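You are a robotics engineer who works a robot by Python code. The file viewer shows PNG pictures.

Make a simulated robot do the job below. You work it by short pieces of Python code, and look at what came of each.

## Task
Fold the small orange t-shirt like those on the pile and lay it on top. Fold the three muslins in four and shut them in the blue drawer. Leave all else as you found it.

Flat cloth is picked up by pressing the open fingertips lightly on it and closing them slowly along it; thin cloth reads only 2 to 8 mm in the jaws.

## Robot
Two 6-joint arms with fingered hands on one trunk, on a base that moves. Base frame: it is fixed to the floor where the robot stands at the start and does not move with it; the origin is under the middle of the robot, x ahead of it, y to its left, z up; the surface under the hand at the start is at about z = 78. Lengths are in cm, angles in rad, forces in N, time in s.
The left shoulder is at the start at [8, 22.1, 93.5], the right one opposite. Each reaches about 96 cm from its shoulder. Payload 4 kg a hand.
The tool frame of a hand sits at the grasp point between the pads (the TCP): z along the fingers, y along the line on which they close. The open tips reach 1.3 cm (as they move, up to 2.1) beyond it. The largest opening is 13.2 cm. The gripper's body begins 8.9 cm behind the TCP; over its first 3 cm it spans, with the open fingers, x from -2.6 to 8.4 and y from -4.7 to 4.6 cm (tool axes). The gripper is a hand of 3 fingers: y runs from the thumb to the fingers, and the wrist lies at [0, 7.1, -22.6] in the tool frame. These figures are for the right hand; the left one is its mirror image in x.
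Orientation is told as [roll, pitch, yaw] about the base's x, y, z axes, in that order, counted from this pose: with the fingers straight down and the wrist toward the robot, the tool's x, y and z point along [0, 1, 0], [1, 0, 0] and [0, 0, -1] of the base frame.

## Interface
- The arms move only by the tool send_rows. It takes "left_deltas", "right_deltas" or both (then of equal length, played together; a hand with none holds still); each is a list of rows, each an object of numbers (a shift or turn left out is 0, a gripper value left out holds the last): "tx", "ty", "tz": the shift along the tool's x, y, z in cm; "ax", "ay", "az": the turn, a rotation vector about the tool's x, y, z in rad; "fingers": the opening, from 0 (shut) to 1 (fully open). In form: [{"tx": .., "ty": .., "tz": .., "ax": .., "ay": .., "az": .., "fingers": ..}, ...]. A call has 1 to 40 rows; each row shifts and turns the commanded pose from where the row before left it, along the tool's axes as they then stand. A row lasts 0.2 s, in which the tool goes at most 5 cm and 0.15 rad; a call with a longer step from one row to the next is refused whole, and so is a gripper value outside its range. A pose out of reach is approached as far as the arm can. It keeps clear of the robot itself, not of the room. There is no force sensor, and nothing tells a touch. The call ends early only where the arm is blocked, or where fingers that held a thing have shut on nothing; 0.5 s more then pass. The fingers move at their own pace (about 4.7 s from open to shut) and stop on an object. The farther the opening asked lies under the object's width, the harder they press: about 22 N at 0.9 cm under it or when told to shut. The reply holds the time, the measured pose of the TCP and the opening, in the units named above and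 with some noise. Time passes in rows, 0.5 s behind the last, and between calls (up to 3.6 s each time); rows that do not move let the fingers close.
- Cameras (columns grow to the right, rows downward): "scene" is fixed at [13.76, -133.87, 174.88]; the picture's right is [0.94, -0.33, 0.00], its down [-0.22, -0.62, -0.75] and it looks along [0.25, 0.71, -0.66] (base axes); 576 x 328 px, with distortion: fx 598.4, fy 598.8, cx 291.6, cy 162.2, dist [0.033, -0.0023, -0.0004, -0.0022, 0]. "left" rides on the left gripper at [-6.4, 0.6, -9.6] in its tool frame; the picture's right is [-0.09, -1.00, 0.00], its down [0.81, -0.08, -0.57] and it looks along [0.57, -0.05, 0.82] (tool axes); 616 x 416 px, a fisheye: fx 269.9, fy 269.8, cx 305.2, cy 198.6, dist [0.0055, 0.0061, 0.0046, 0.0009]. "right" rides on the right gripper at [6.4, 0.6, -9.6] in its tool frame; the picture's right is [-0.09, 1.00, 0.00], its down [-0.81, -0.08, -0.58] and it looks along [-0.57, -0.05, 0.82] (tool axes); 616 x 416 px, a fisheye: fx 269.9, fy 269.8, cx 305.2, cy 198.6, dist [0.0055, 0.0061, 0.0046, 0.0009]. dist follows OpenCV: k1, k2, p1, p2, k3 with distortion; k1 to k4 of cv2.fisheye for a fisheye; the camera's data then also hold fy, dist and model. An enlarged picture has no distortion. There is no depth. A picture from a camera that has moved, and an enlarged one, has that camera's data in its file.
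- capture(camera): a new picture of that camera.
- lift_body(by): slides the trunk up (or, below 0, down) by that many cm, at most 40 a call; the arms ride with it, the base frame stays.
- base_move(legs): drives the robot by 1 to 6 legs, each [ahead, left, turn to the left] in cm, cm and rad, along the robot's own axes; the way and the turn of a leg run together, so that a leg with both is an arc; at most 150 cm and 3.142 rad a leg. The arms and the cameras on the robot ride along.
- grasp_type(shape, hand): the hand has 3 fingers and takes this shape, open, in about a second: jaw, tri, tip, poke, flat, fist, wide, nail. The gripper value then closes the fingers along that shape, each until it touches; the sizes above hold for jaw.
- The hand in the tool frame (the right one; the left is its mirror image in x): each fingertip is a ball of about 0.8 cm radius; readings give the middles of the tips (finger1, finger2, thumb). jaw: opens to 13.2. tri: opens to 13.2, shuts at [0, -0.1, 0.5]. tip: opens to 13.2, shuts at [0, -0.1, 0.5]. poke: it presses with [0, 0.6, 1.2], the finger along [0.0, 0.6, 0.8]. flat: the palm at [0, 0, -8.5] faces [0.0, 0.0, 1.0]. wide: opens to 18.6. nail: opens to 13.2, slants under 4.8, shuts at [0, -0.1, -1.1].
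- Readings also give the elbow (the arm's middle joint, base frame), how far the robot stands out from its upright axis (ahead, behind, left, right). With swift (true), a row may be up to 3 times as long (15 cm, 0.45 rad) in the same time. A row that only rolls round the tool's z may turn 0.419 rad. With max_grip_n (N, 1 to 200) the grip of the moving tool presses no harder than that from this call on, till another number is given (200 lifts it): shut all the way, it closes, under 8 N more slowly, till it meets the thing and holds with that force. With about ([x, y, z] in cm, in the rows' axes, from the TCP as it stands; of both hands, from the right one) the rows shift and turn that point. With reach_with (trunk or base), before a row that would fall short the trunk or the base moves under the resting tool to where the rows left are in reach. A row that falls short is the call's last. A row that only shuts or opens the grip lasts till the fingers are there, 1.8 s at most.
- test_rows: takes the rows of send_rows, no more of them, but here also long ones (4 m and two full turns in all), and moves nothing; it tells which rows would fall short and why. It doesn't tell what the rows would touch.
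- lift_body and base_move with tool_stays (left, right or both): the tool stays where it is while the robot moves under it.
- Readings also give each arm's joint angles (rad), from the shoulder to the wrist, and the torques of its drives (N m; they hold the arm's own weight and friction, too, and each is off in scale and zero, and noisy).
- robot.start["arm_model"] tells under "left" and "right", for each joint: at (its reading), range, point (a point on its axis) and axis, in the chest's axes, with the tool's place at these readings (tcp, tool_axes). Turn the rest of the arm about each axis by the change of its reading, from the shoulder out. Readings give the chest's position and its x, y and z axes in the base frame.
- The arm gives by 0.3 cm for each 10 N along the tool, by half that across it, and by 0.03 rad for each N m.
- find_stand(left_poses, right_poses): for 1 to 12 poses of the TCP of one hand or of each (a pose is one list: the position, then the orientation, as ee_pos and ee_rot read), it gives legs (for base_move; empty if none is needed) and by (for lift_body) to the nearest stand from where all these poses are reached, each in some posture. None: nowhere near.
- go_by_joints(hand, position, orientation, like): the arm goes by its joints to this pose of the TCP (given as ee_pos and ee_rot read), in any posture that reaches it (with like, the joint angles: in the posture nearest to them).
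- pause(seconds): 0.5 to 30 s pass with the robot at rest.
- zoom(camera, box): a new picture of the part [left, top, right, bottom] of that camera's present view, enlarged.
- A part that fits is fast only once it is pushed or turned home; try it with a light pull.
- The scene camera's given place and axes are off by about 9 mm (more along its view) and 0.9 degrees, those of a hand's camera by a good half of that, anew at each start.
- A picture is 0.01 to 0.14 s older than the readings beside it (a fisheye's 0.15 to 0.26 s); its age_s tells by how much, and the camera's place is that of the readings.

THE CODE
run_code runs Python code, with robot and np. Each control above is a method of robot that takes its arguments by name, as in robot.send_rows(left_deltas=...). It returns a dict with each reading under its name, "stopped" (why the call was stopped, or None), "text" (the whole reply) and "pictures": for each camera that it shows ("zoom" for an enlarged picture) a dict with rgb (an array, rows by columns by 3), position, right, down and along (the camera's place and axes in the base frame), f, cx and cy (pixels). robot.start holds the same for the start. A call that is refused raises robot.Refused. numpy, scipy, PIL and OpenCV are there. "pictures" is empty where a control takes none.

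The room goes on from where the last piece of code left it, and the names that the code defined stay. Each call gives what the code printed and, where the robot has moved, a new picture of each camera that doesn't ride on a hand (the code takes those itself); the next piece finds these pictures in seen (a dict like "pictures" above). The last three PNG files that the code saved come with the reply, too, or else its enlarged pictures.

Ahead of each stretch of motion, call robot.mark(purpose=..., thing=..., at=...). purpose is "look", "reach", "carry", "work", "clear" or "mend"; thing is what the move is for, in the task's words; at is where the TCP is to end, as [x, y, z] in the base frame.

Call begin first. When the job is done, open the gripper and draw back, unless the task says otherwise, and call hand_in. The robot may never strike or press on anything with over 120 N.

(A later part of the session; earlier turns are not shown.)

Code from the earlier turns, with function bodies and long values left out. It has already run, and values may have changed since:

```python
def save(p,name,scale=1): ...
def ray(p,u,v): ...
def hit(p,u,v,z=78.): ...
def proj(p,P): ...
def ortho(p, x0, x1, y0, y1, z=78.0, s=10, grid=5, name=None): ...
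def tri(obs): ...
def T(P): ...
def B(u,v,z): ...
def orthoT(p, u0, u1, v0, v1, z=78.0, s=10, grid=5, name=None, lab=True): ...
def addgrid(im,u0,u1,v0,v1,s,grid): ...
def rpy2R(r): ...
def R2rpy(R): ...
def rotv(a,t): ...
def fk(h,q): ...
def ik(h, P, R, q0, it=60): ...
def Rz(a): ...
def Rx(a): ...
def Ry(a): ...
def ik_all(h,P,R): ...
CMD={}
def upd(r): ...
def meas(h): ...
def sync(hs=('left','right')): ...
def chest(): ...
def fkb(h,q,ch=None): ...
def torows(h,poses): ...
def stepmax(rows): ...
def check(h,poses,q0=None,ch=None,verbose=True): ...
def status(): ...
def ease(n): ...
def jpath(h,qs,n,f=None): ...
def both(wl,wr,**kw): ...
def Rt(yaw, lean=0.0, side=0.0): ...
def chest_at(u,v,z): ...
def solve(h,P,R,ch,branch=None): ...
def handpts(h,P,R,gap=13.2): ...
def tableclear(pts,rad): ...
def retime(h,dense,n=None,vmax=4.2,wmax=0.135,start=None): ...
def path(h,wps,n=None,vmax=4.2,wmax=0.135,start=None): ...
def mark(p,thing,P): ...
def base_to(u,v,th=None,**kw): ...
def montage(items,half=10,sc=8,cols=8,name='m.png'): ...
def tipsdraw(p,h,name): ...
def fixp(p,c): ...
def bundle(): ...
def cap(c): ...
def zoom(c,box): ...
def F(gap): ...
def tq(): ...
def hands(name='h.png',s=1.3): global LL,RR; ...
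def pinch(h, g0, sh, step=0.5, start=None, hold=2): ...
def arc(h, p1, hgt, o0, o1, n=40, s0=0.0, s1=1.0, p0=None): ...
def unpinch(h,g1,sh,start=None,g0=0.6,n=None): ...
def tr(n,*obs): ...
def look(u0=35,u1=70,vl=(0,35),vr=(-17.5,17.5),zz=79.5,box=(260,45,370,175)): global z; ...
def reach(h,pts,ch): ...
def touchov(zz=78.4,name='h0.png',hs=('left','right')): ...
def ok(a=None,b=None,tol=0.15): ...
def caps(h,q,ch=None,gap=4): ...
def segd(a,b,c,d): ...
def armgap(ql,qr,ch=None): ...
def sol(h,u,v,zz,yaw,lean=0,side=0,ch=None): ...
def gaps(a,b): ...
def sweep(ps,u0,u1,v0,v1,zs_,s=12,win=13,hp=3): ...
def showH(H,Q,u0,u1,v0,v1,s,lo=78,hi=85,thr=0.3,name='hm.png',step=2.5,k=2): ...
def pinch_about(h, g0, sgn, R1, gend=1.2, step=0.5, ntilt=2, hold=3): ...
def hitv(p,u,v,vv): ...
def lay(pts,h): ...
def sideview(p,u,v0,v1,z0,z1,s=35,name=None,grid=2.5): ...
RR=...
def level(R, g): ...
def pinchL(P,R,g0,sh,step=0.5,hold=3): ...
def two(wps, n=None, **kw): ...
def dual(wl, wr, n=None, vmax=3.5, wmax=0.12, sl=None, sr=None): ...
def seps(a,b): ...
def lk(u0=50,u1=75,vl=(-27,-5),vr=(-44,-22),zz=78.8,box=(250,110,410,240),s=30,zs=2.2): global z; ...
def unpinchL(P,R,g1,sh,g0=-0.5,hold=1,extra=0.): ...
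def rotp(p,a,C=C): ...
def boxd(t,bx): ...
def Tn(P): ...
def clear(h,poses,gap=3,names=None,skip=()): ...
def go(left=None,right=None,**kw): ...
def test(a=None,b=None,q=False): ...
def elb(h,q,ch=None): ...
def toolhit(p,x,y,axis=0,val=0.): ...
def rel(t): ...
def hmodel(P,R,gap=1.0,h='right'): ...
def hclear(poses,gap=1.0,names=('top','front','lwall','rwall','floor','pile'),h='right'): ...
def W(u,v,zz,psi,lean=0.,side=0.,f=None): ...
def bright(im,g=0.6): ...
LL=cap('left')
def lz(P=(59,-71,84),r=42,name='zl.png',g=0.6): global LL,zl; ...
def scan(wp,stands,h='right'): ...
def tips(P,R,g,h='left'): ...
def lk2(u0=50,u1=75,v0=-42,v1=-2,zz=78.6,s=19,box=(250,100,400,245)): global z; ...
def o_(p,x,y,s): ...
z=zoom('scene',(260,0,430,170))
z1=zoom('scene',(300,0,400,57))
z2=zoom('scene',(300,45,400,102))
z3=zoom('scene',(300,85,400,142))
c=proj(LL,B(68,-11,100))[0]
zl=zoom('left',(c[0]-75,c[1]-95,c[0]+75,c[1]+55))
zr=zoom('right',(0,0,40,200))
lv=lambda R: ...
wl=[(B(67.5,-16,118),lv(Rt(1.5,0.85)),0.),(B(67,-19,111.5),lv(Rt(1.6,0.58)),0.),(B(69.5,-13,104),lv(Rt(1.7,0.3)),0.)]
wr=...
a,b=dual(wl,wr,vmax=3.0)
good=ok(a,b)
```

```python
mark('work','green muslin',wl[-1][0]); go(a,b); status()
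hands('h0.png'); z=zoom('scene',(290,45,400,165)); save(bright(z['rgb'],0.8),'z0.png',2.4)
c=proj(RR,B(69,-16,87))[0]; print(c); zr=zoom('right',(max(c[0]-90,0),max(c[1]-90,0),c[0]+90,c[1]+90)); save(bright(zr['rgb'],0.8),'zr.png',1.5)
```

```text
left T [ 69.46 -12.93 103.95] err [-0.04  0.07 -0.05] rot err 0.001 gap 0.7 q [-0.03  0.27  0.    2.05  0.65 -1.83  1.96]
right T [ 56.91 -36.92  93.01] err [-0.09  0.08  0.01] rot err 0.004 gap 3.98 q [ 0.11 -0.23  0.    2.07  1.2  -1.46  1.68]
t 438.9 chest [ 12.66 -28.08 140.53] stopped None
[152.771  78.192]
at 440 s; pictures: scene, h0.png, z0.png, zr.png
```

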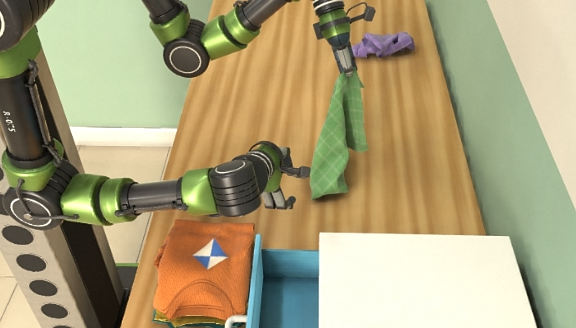

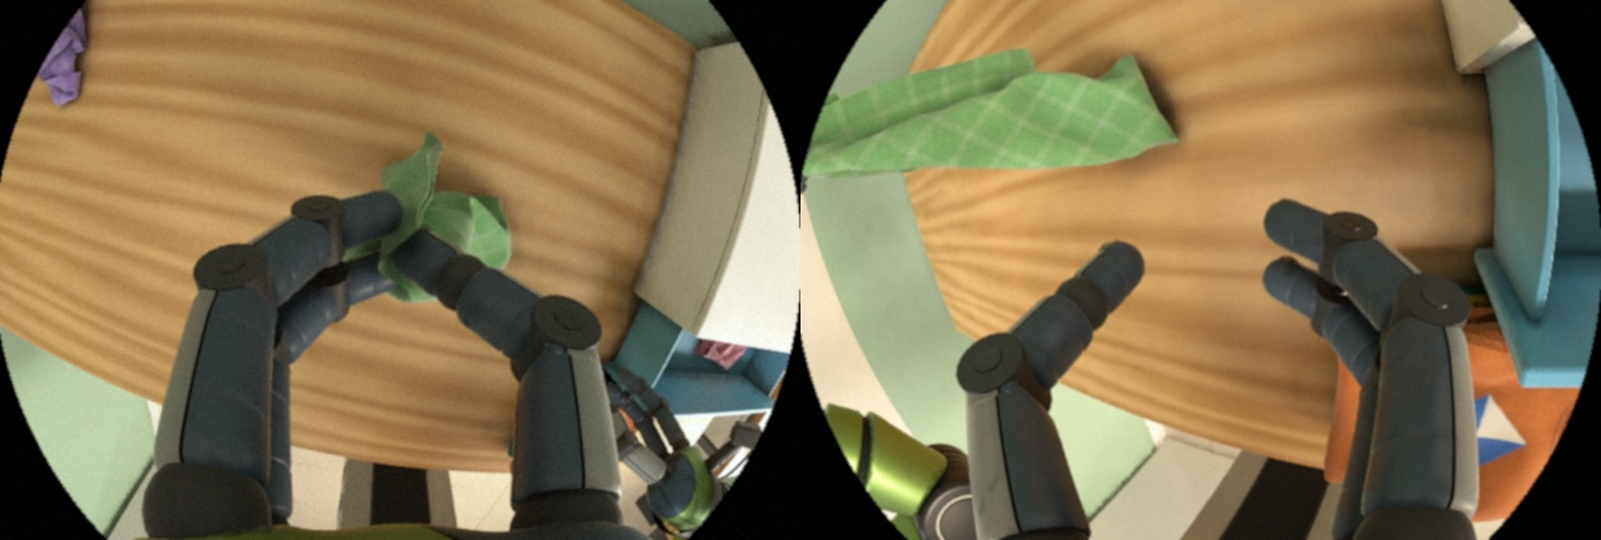

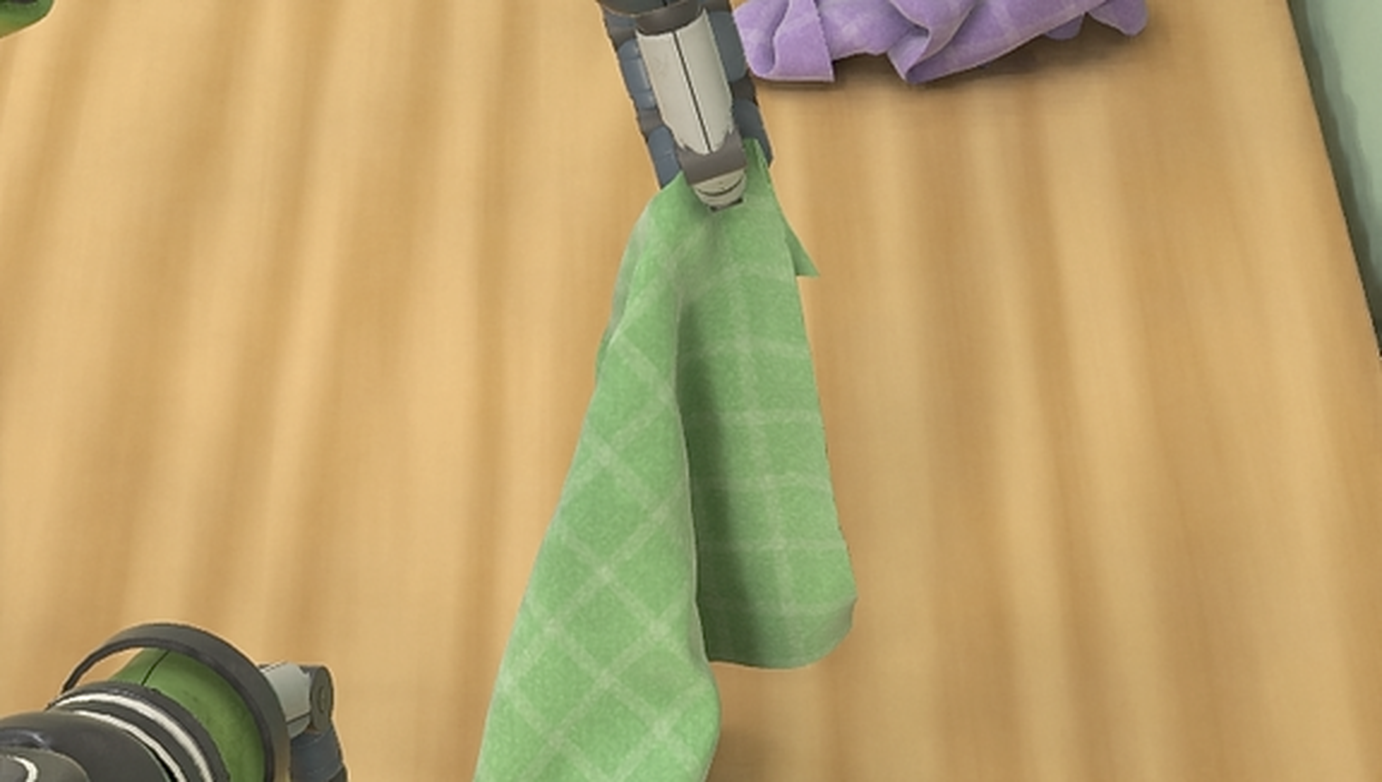

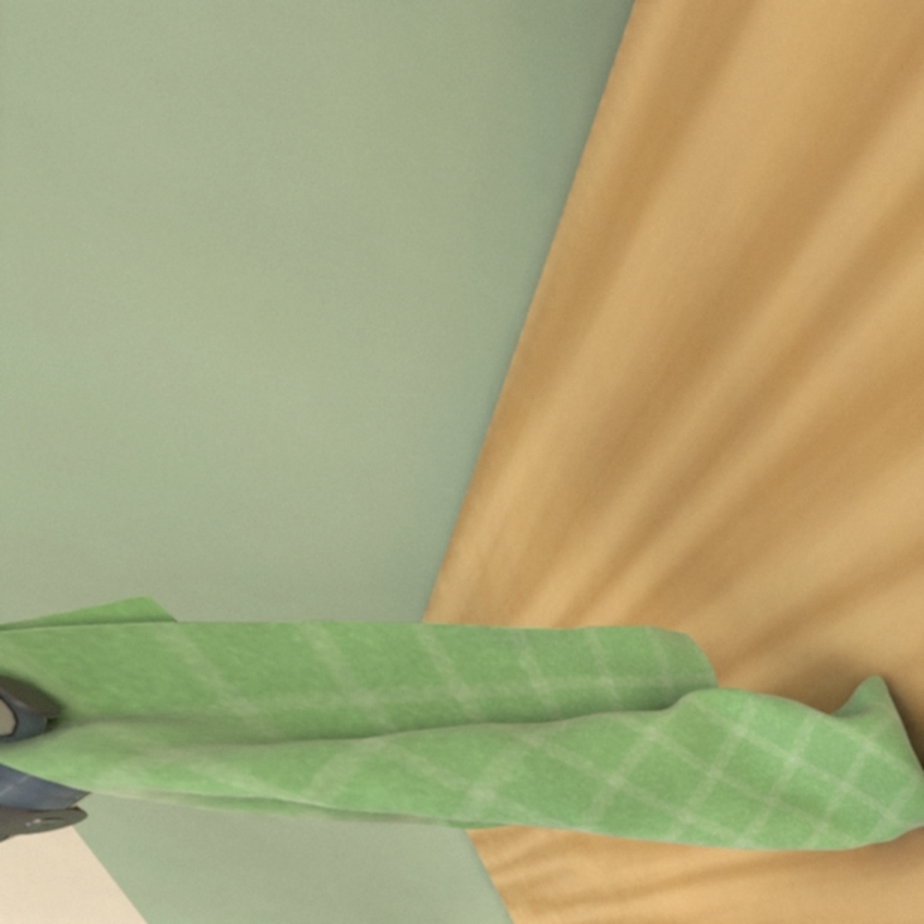

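```python
z=zoom('scene',(335,125,385,165)); save(bright(z['rgb'],0.8),'z0.png',2)
zr=zoom('right',(140,20,210,80)); save(bright(zr['rgb'],0.8),'zr.png',1.4)
zl=zoom('left',(270,90,400,220)); save(bright(zl['rgb'],0.8),'zl.png',1.5)
```

```text
at 444 s; pictures: z0.png, zr.png, zl.png
```

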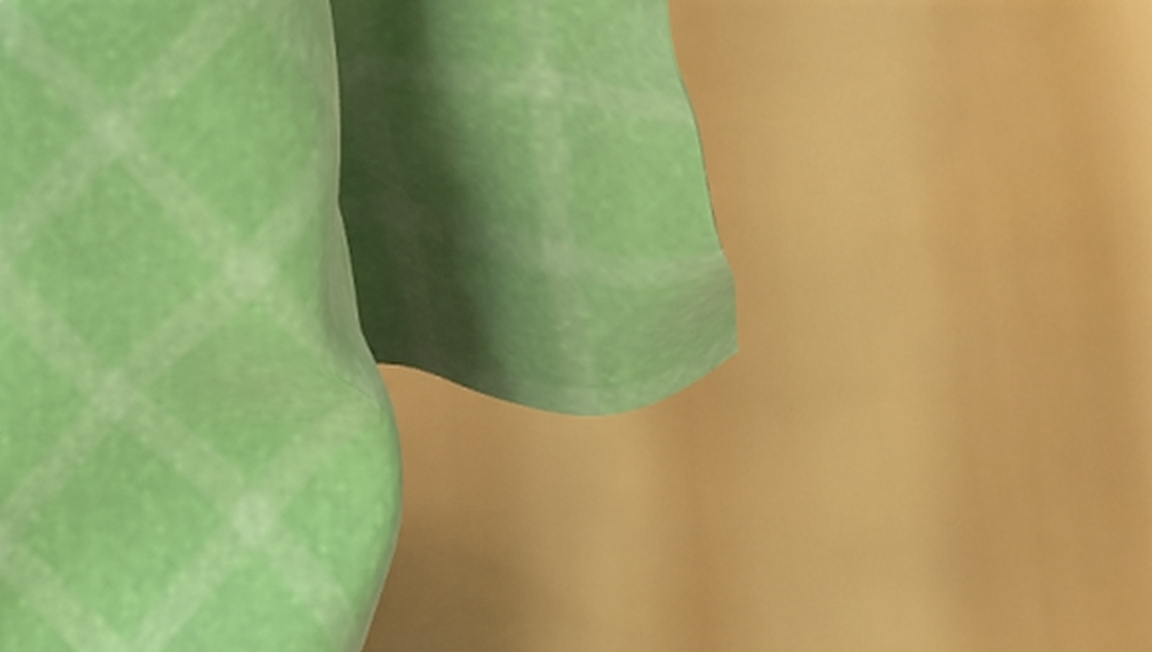

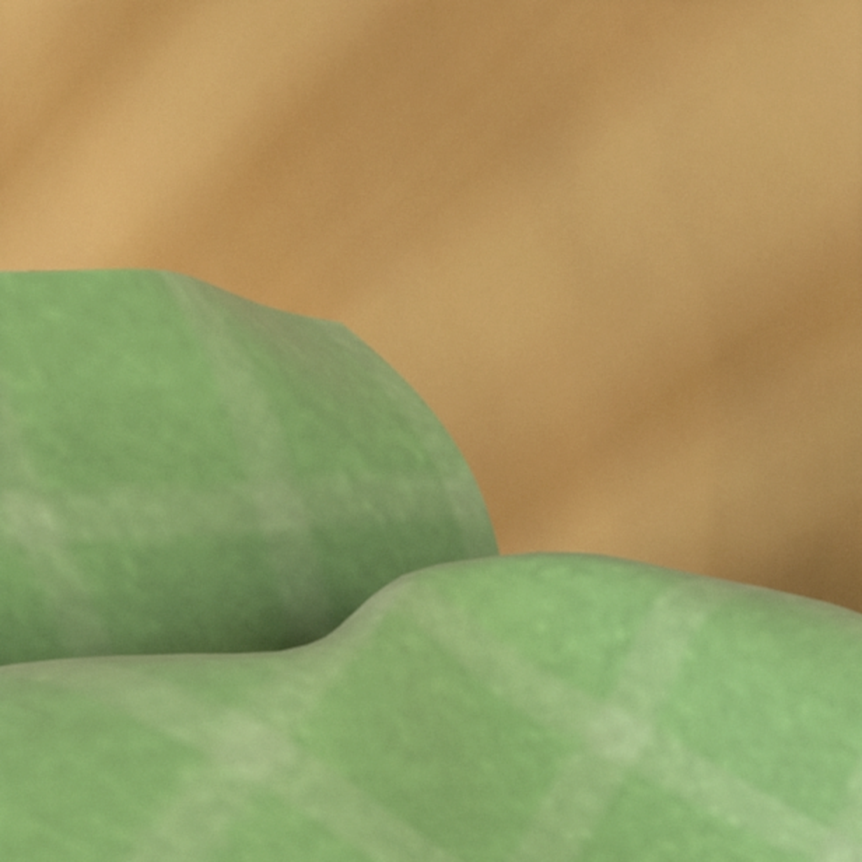

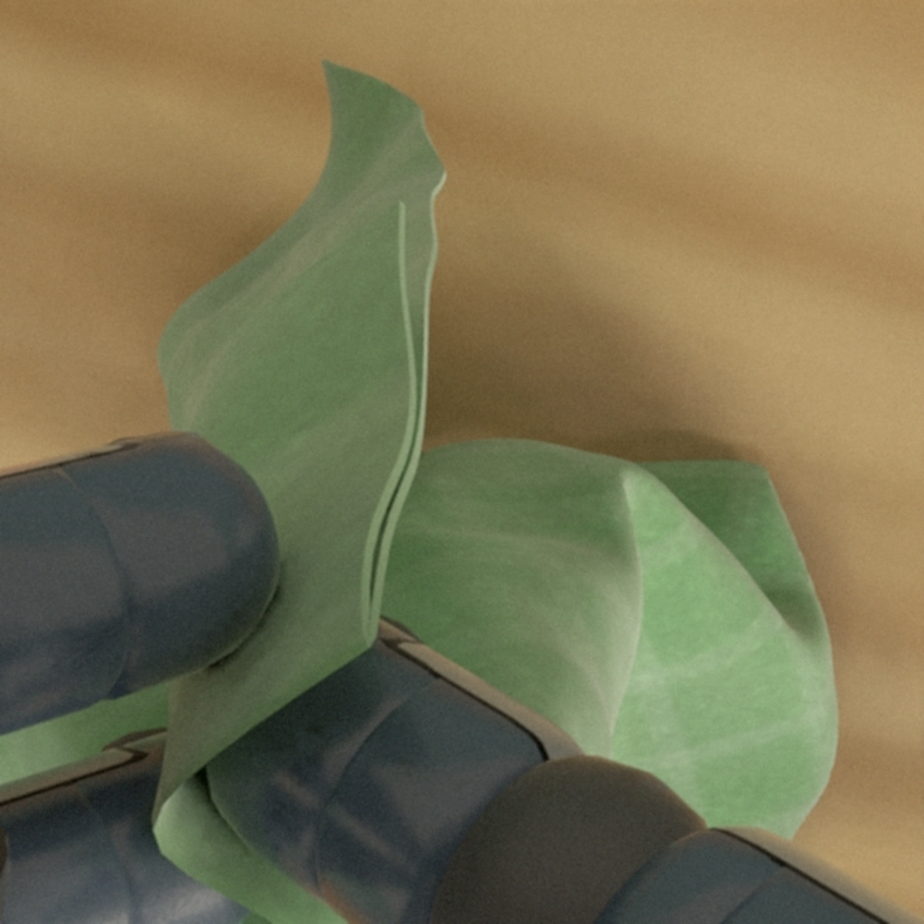

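```python
tr('tip',o_(z,738,350,2),o_(zr,340,322,1.4),o_(zl,325,62,1.5))
tr('bend',o_(z,722,255,2),o_(zr,170,272,1.4))
tr('grid',o_(z,555,262,2),o_(zr,272,508,1.4))
for vv in (-14,-13,-12): print(hitv(z,295,207,vv))
```

```text
tip [ 75.32 -13.4   83.02] [0.08 0.07 0.02]
bend [ 74.88 -14.45  85.71] [0.09 0.09]
grid [ 72.55 -13.88  85.14] [0.03 0.03]
[ 73.21 -14.    82.38]
[ 73.32 -13.    81.51]
[ 73.43 -12.    80.64]
at 444 s; pictures: none, as the robot has not moved
```

```python
wl=[(B(69.7,-11.3,100.3),lv(Rt(1.7,0.27)),0.),(B(70,-7.5,98.9),lv(Rt(1.72,0.27)),0.),(B(70.5,-2.5,97.3),lv(Rt(1.72,0.27,0.05)),0.),(B(71,3.3,93.5),lv(Rt(1.72,0.25,0.1)),0.),(B(71.5,8.7,88),lv(Rt(1.72,0.22,0.15)),0.),(B(72,12.5,83.5),lv(Rt(1.7,0.2,0.2)),0.)]
a=path('left',wl,vmax=2.6); good=ok(a); print(len(a),good,test(a))
if good and test(a):
    mark('work','green muslin',wl[-1][0]); go(a); status()
    hands('h0.png'); z=zoom('scene',(290,70,400,180)); save(bright(z['rgb'],0.8),'z0.png',2.2)
    orthoT(z,55,85,-30,15,z=78.6,s=22,grid=2.5,name='o1.png')
```

```text
left maxerr 0.01 margins [1.47 1.38 0.54 2.18 0.19 1.05] dq 0.08 elbow zmin 104.9 qend [ 0.4   0.33  0.    1.35  0.51 -1.62  1.25]
16 True True
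left T [72.   12.59 83.45] err [ 0.    0.09 -0.05] rot err 0.004 gap 0.7 q [ 0.4   0.33  0.    1.36  0.51 -1.62  1.25]
right T [ 56.93 -36.88  93.02] err [-0.07  0.12  0.02] rot err 0.004 gap 3.98 q [ 0.11 -0.23  0.    2.07  1.2  -1.46  1.68]
t 451.8 chest [ 12.67 -28.01 140.53] stopped None
at 452 s; pictures: scene, h0.png, z0.png, o1.png
```

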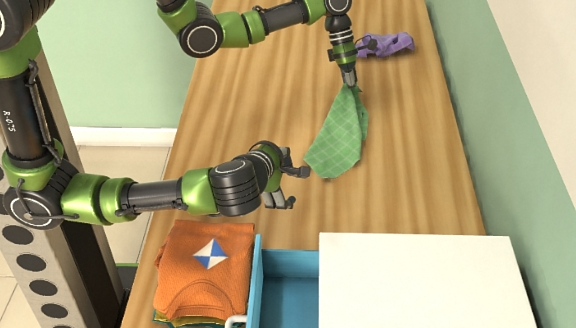

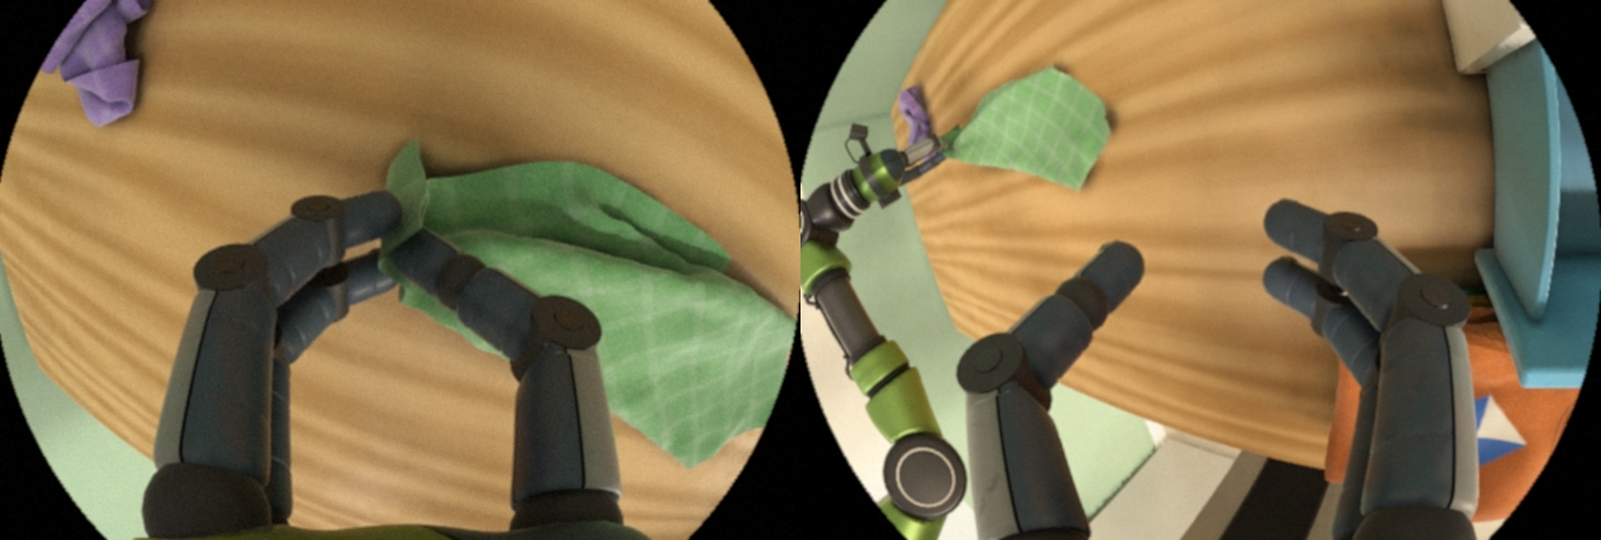

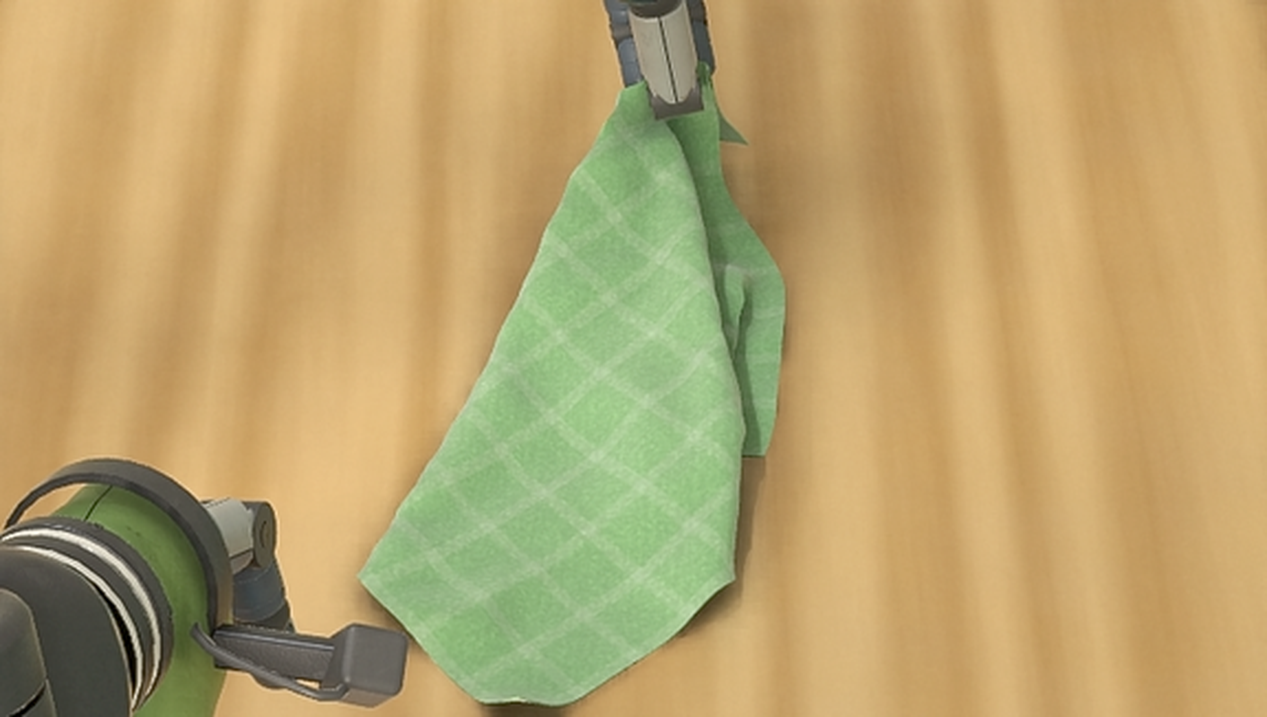

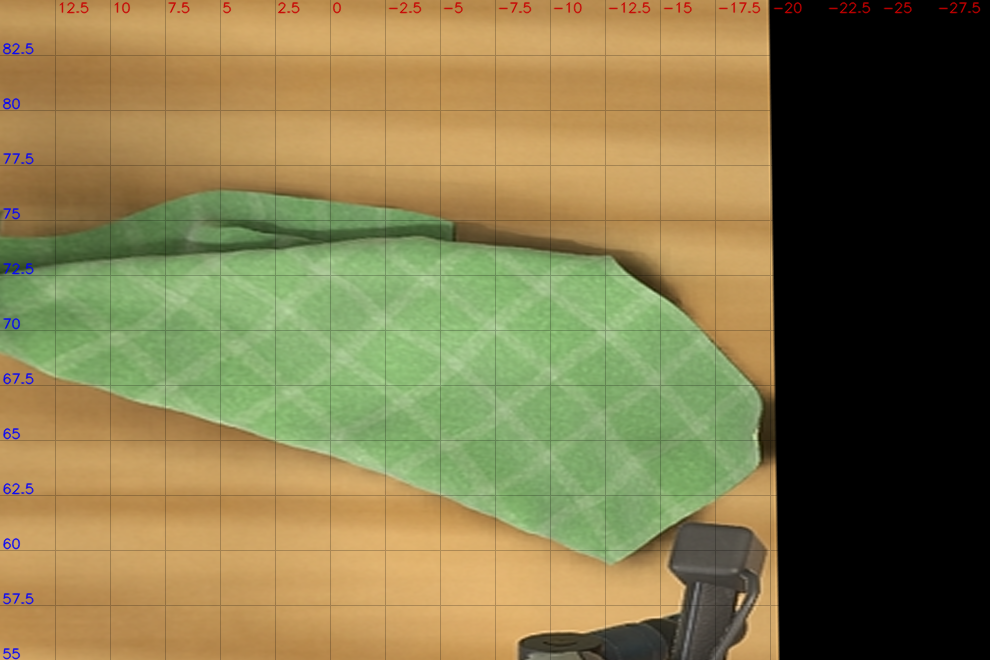

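```python
mark('reach','green muslin',B(75,-1,86))
base_to(15,-13,tool_stays='left'); status()
wr=[(B(68,-11,90),Rt(-1.66,0.15,0.2),F(4)),(B(77,-2,85),Rt(-1.65,0.1,0.0),F(4))]
b=path('right',wr,vmax=3.5); print(len(b),ok(None,b),gaps([CMD['left']]*len(b),b),test(None,b))
z=zoom('scene',(345,105,385,150)); save(bright(z['rgb'],0.8),'z0.png',2.2)
LL=cap('left'); c=proj(LL,B(75,-2,78.5))[0]; zl=zoom('left',(c[0]-60,c[1]-50,c[0]+60,c[1]+50)); save(bright(zl['rgb'],0.7),'zl.png',1.5)
```

```text
base [ 14.1  -13.04   0.  ] hd 0.0 None
left T [72.1  12.68 83.48] err [0. 0. 0.] rot err 0.000 gap 0.7 q [ 0.1   0.17  0.    1.58  0.48 -1.54  1.54]
right T [ 58.99 -21.65  92.99] err [0. 0. 0.] rot err 0.000 gap 3.98 q [ 0.11 -0.23  0.    2.07  1.2  -1.46  1.68]
t 456.3 chest [ 14.68 -12.78 140.53] stopped None
right maxerr 0.00 margins [1.41 0.94 0.52 1.69 0.57 1.02] dq 0.19 elbow zmin 102.9 qend [-0.46  0.58  0.    0.99  0.6  -1.16  1.95]
10 True (4.5, 7, 7) True
at 457 s; pictures: scene, z0.png, zl.png
```

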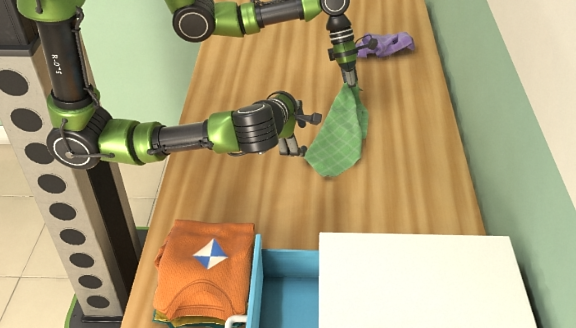

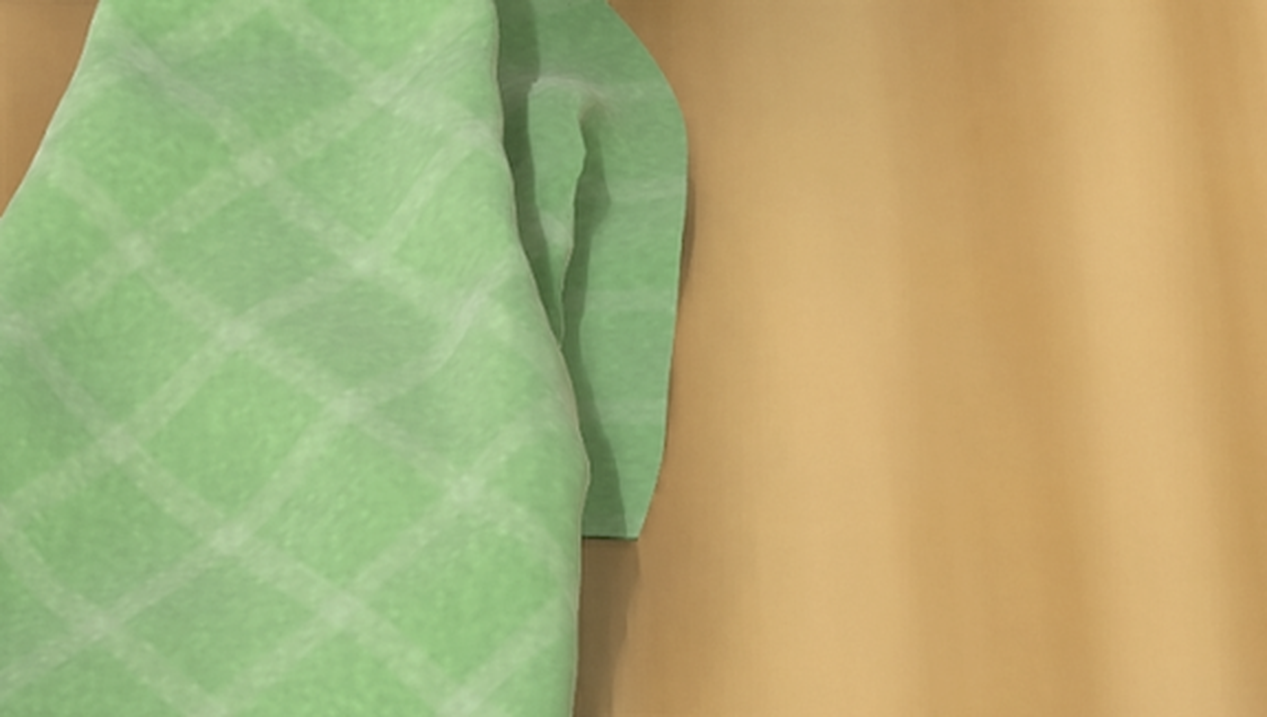

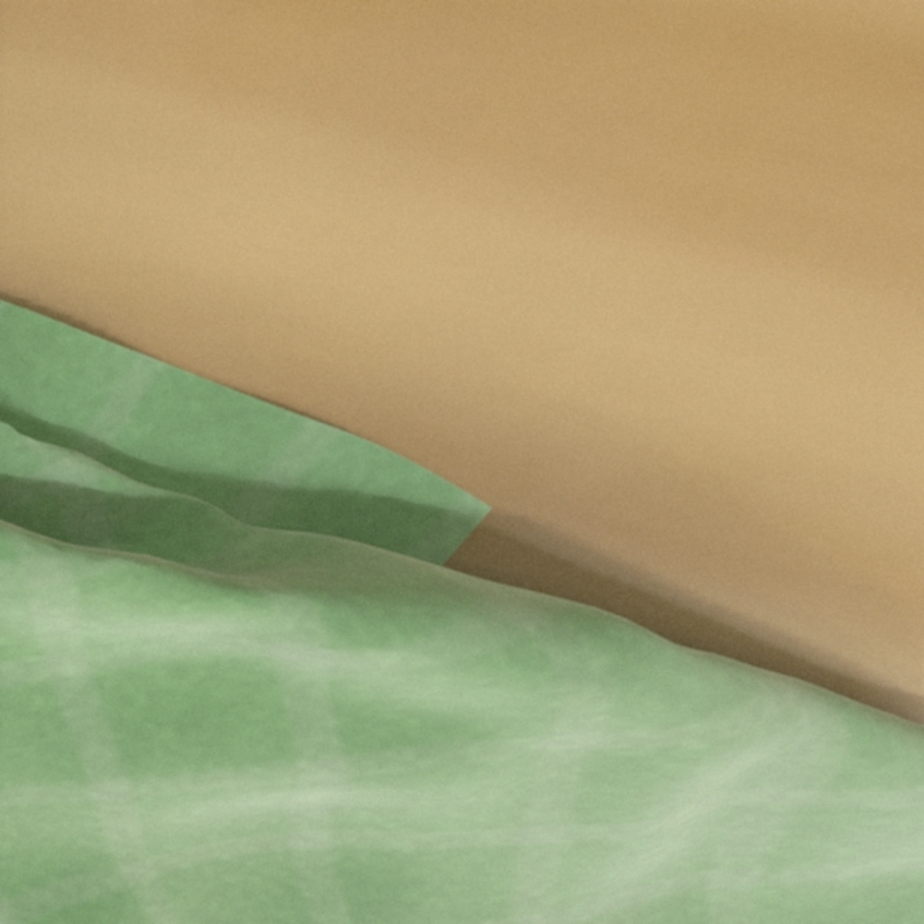

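```python
wr=[(B(68,-11,90),Rt(-1.68,0.15,0.2),F(4)),(B(76,-2.5,86),Rt(-1.69,0.08,0.03),F(4)),(B(77.2,-0.7,82.3),level(Rt(-1.69,0.03),4),F(4))]
wl=[(B(72.1,12.7,83.5),lv(Rt(1.7,0.2,0.13)),0.),(B(72.1,12.7,83.5),lv(Rt(1.7,0.2,0.07)),0.),(B(72.1,12.7,83.5),lv(Rt(1.7,0.2,0.05)),0.)]
a,b=dual(wl,wr,vmax=3.5); good=ok(a,b); print(len(a),good,gaps(a,b),test(a,b))
if good and test(a,b):
    go(a,b); status(); hands('h0.png')
    c=proj(RR,B(74,-1,78.5))[0]; zr=zoom('right',(c[0]-110,c[1]-110,c[0]+110,c[1]+110)); save(bright(zr['rgb'],0.8),'zr.png',1.5)
    orthoT(RR,68,82,-10,10,z=78.3,s=45,grid=2.5,name='o1.png')
```

```text
left maxerr 0.01 margins [1.69 1.33 1.   2.23 0.44 1.47] dq 0.02 elbow zmin 104.3 qend [ 0.18  0.19  0.    1.54  0.63 -1.57  1.5 ]
right maxerr 0.01 margins [1.39 0.94 0.52 1.69 0.57 0.99] dq 0.24 elbow zmin 102.9 qend [-0.48  0.69  0.    0.72  0.63 -1.06  1.94]
11 True (3.9, 7, 7) True
left T [72.12 12.75 83.46] err [ 0.02  0.05 -0.04] rot err 0.003 gap 0.7 q [ 0.18  0.18  0.    1.56  0.63 -1.57  1.5 ]
right T [77.2  -0.56 82.27] err [ 0.    0.14 -0.03] rot err 0.002 gap 3.98 q [-0.48  0.68  0.    0.75  0.62 -1.07  1.96]
t 463.4 chest [ 14.84 -12.64 140.53] stopped None
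at 464 s; pictures: scene, h0.png, zr.png, o1.png
```

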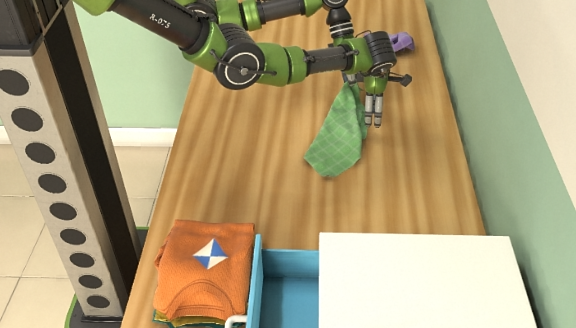

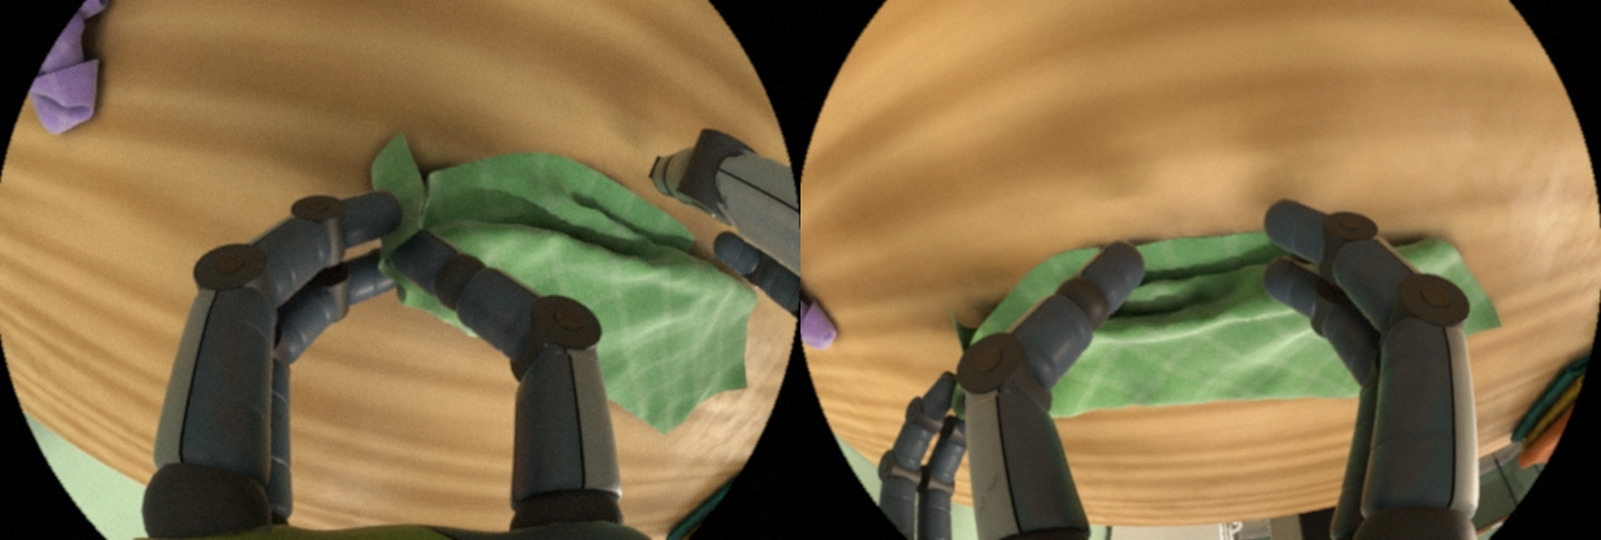

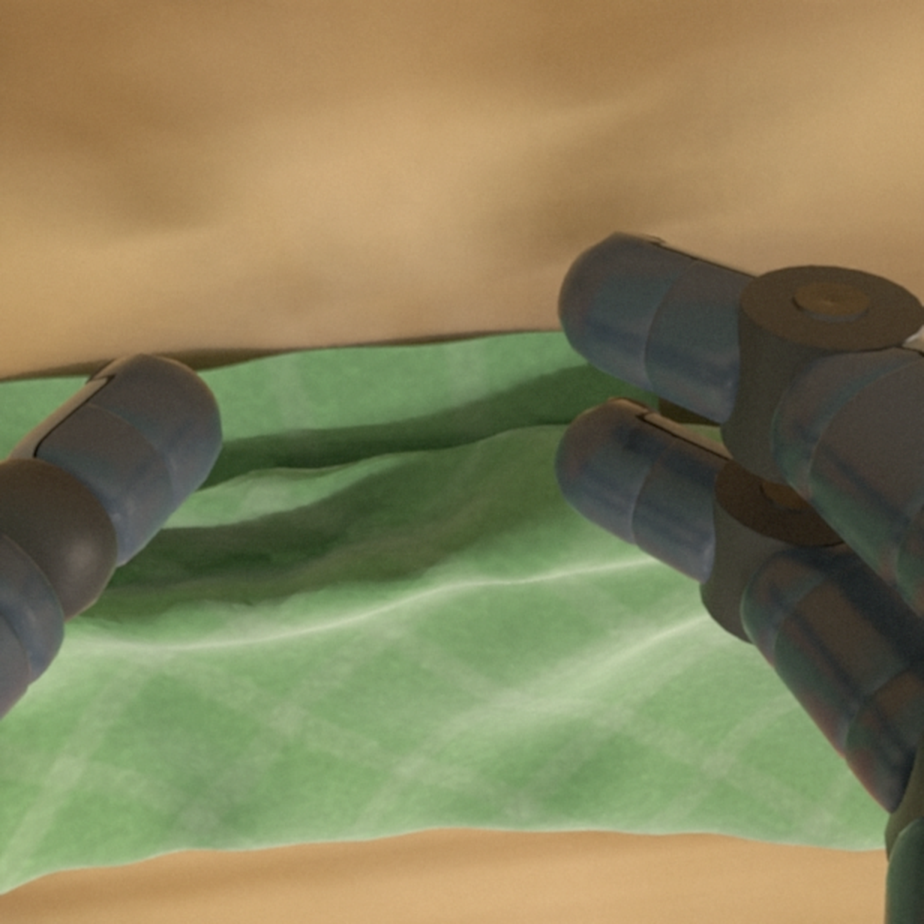

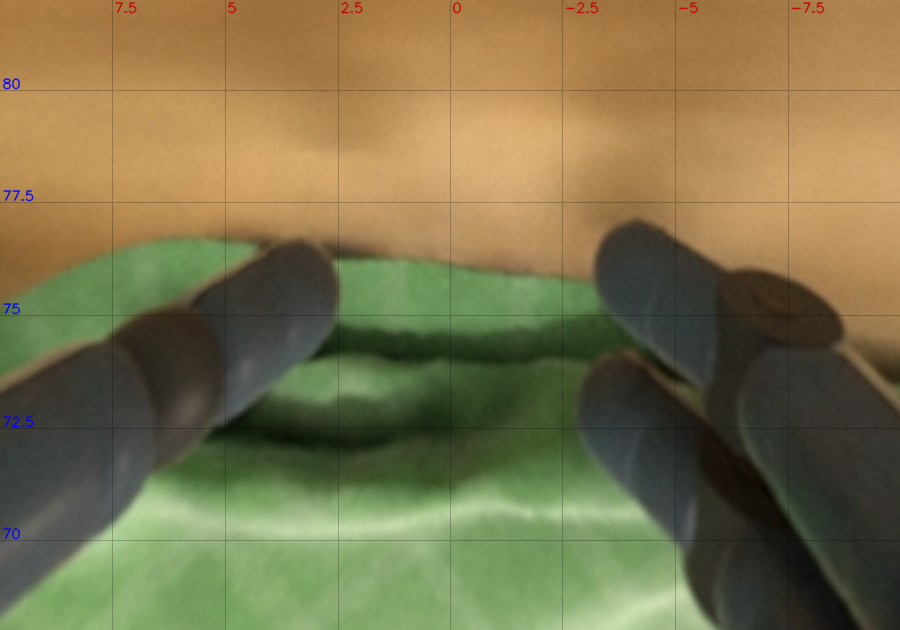

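```python
RB=Rt(-1.68)
b=[(B(76.7,-0.5,81.0),level(RB,4),F(4)),(B(76.3,-0.45,80.0),level(RB,4),F(4)),(B(76.1,-0.4,79.65),level(RB,4),F(4)),(B(75.3,-0.35,79.62),level(RB,4),F(4)),(B(74.6,-0.3,79.62),level(RB,4),F(4)),(B(74.2,-0.25,79.62),level(RB,4),F(4))]
print(ok(None,b),gaps([CMD['left']]*len(b),b),test(None,b))
mark('reach','green muslin',b[-1][0]); go(None,b); status(); hands('h0.png')
c=proj(RR,B(74,-1,78.5))[0]; zr=zoom('right',(c[0]-120,c[1]-120,c[0]+120,c[1]+120)); save(bright(zr['rgb'],0.8),'zr.png',1.5)
z=zoom('scene',(340,100,390,155)); save(bright(z['rgb'],0.8),'z0.png',2.0)
```

```text
right maxerr 0.01 margins [1.37 1.44 0.55 2.19 0.96 1.05] dq 0.08 elbow zmin 112.5 qend [-0.5   0.63  0.    0.75  0.64 -1.05  1.95]
True (2.0, 7, 7) True
left T [72.12 12.75 83.45] err [ 0.02  0.05 -0.05] rot err 0.003 gap 0.7 q [ 0.18  0.18  0.    1.56  0.63 -1.57  1.5 ]
right T [74.29 -0.18 79.55] err [ 0.09  0.07 -0.07] rot err 0.004 gap 3.98 q [-0.5   0.62  0.    0.76  0.63 -1.04  1.96]
t 469.3 chest [ 14.83 -12.63 140.53] stopped None
at 471 s; pictures: scene, h0.png, zr.png, z0.png
```

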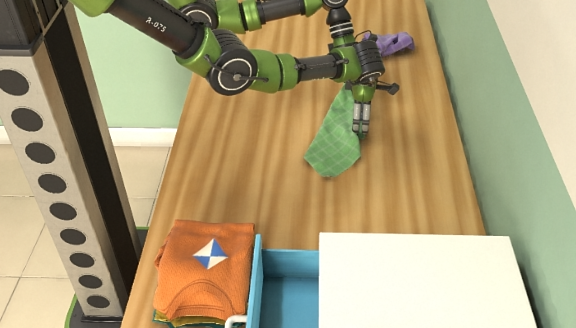

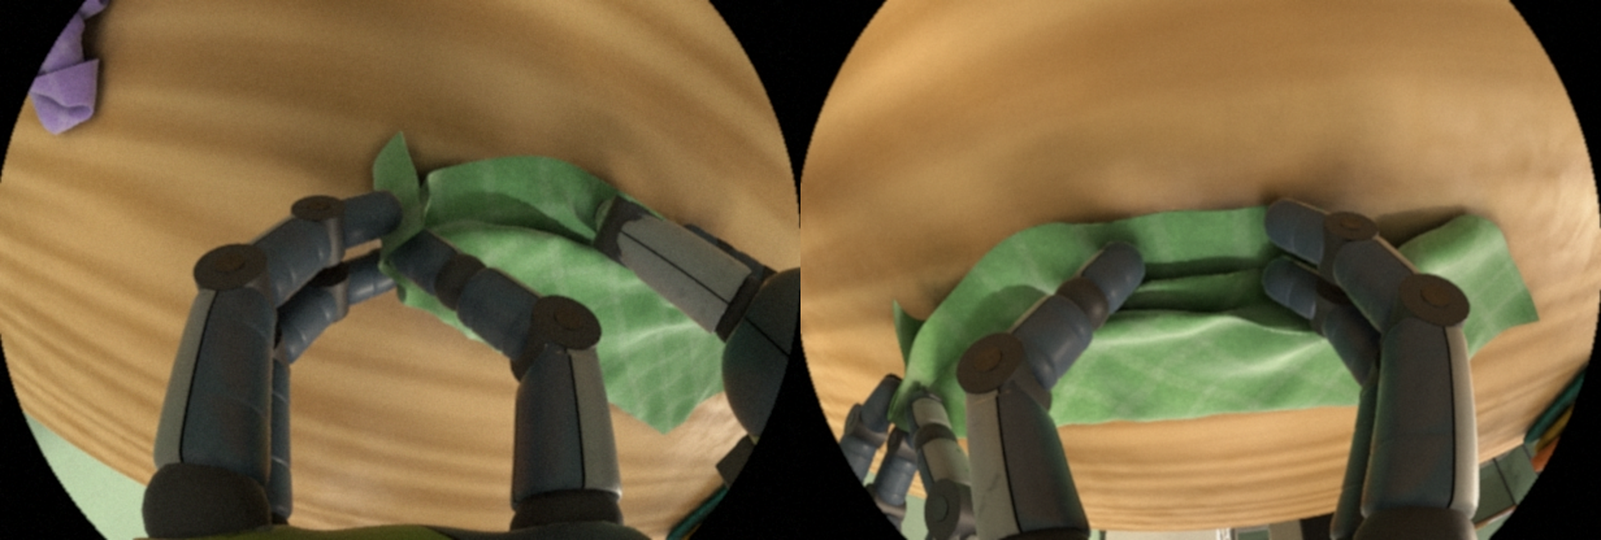

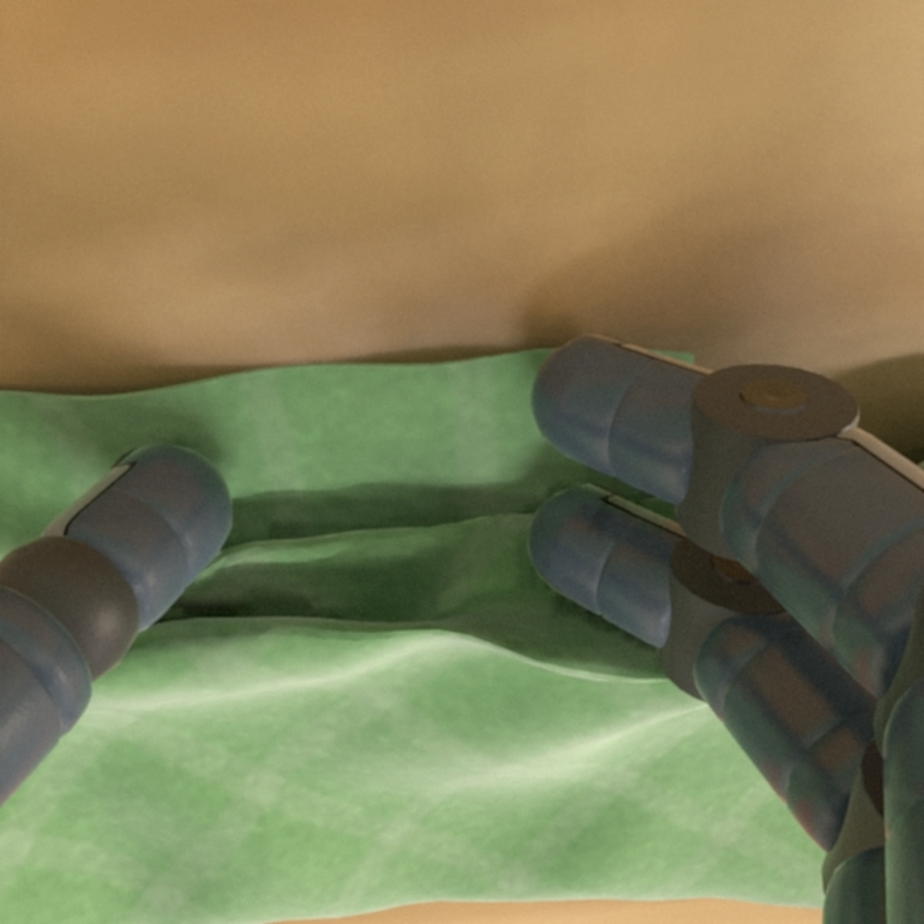

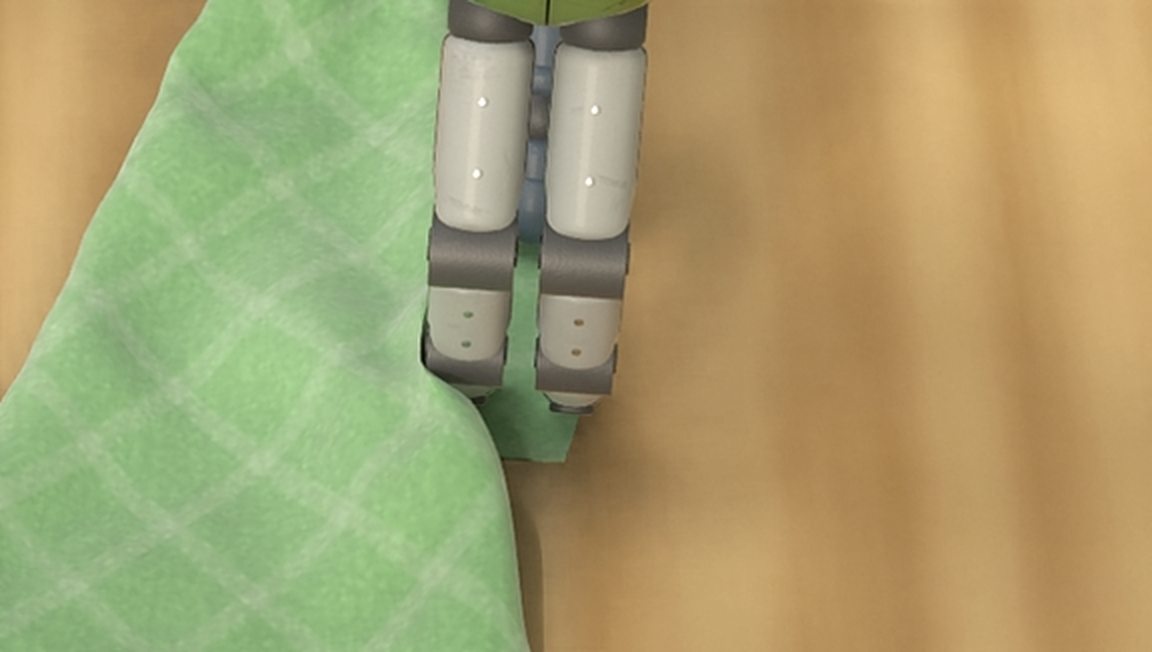

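```python
PB=B(74.4,-0.3,79.18)
b=[(PB,level(RB,4),F(4))]*2+pinchL(PB,RB,4.0,-0.5)
print(ok(None,b),gaps([CMD['left']]*len(b),b),test(None,b))
go(None,b); status(); hands('h0.png')
c=proj(RR,meas('right')[0])[0]; zr=zoom('right',(c[0]-100,c[1]-100,c[0]+100,c[1]+100)); save(bright(zr['rgb'],0.8),'zr.png',1.5)
```

```text
right maxerr 0.01 margins [1.34 1.46 0.58 2.21 0.98 1.06] dq 0.02 elbow zmin 112.9 qend [-0.52  0.7   0.    0.62  0.62 -1.    1.95]
True (1.4, 7, 7) True
left T [72.09 12.78 83.47] err [-0.01  0.08 -0.03] rot err 0.004 gap 0.7 q [ 0.18  0.18  0.    1.56  0.63 -1.57  1.5 ]
right T [74.56  0.74 79.19] err [0.05 0.05 0.01] rot err 0.001 gap 0.82 q [-0.52  0.7   0.    0.63  0.61 -1.    1.96]
t 477.2 chest [ 14.78 -12.64 140.53] stopped None
at 478 s; pictures: scene, h0.png, zr.png
```

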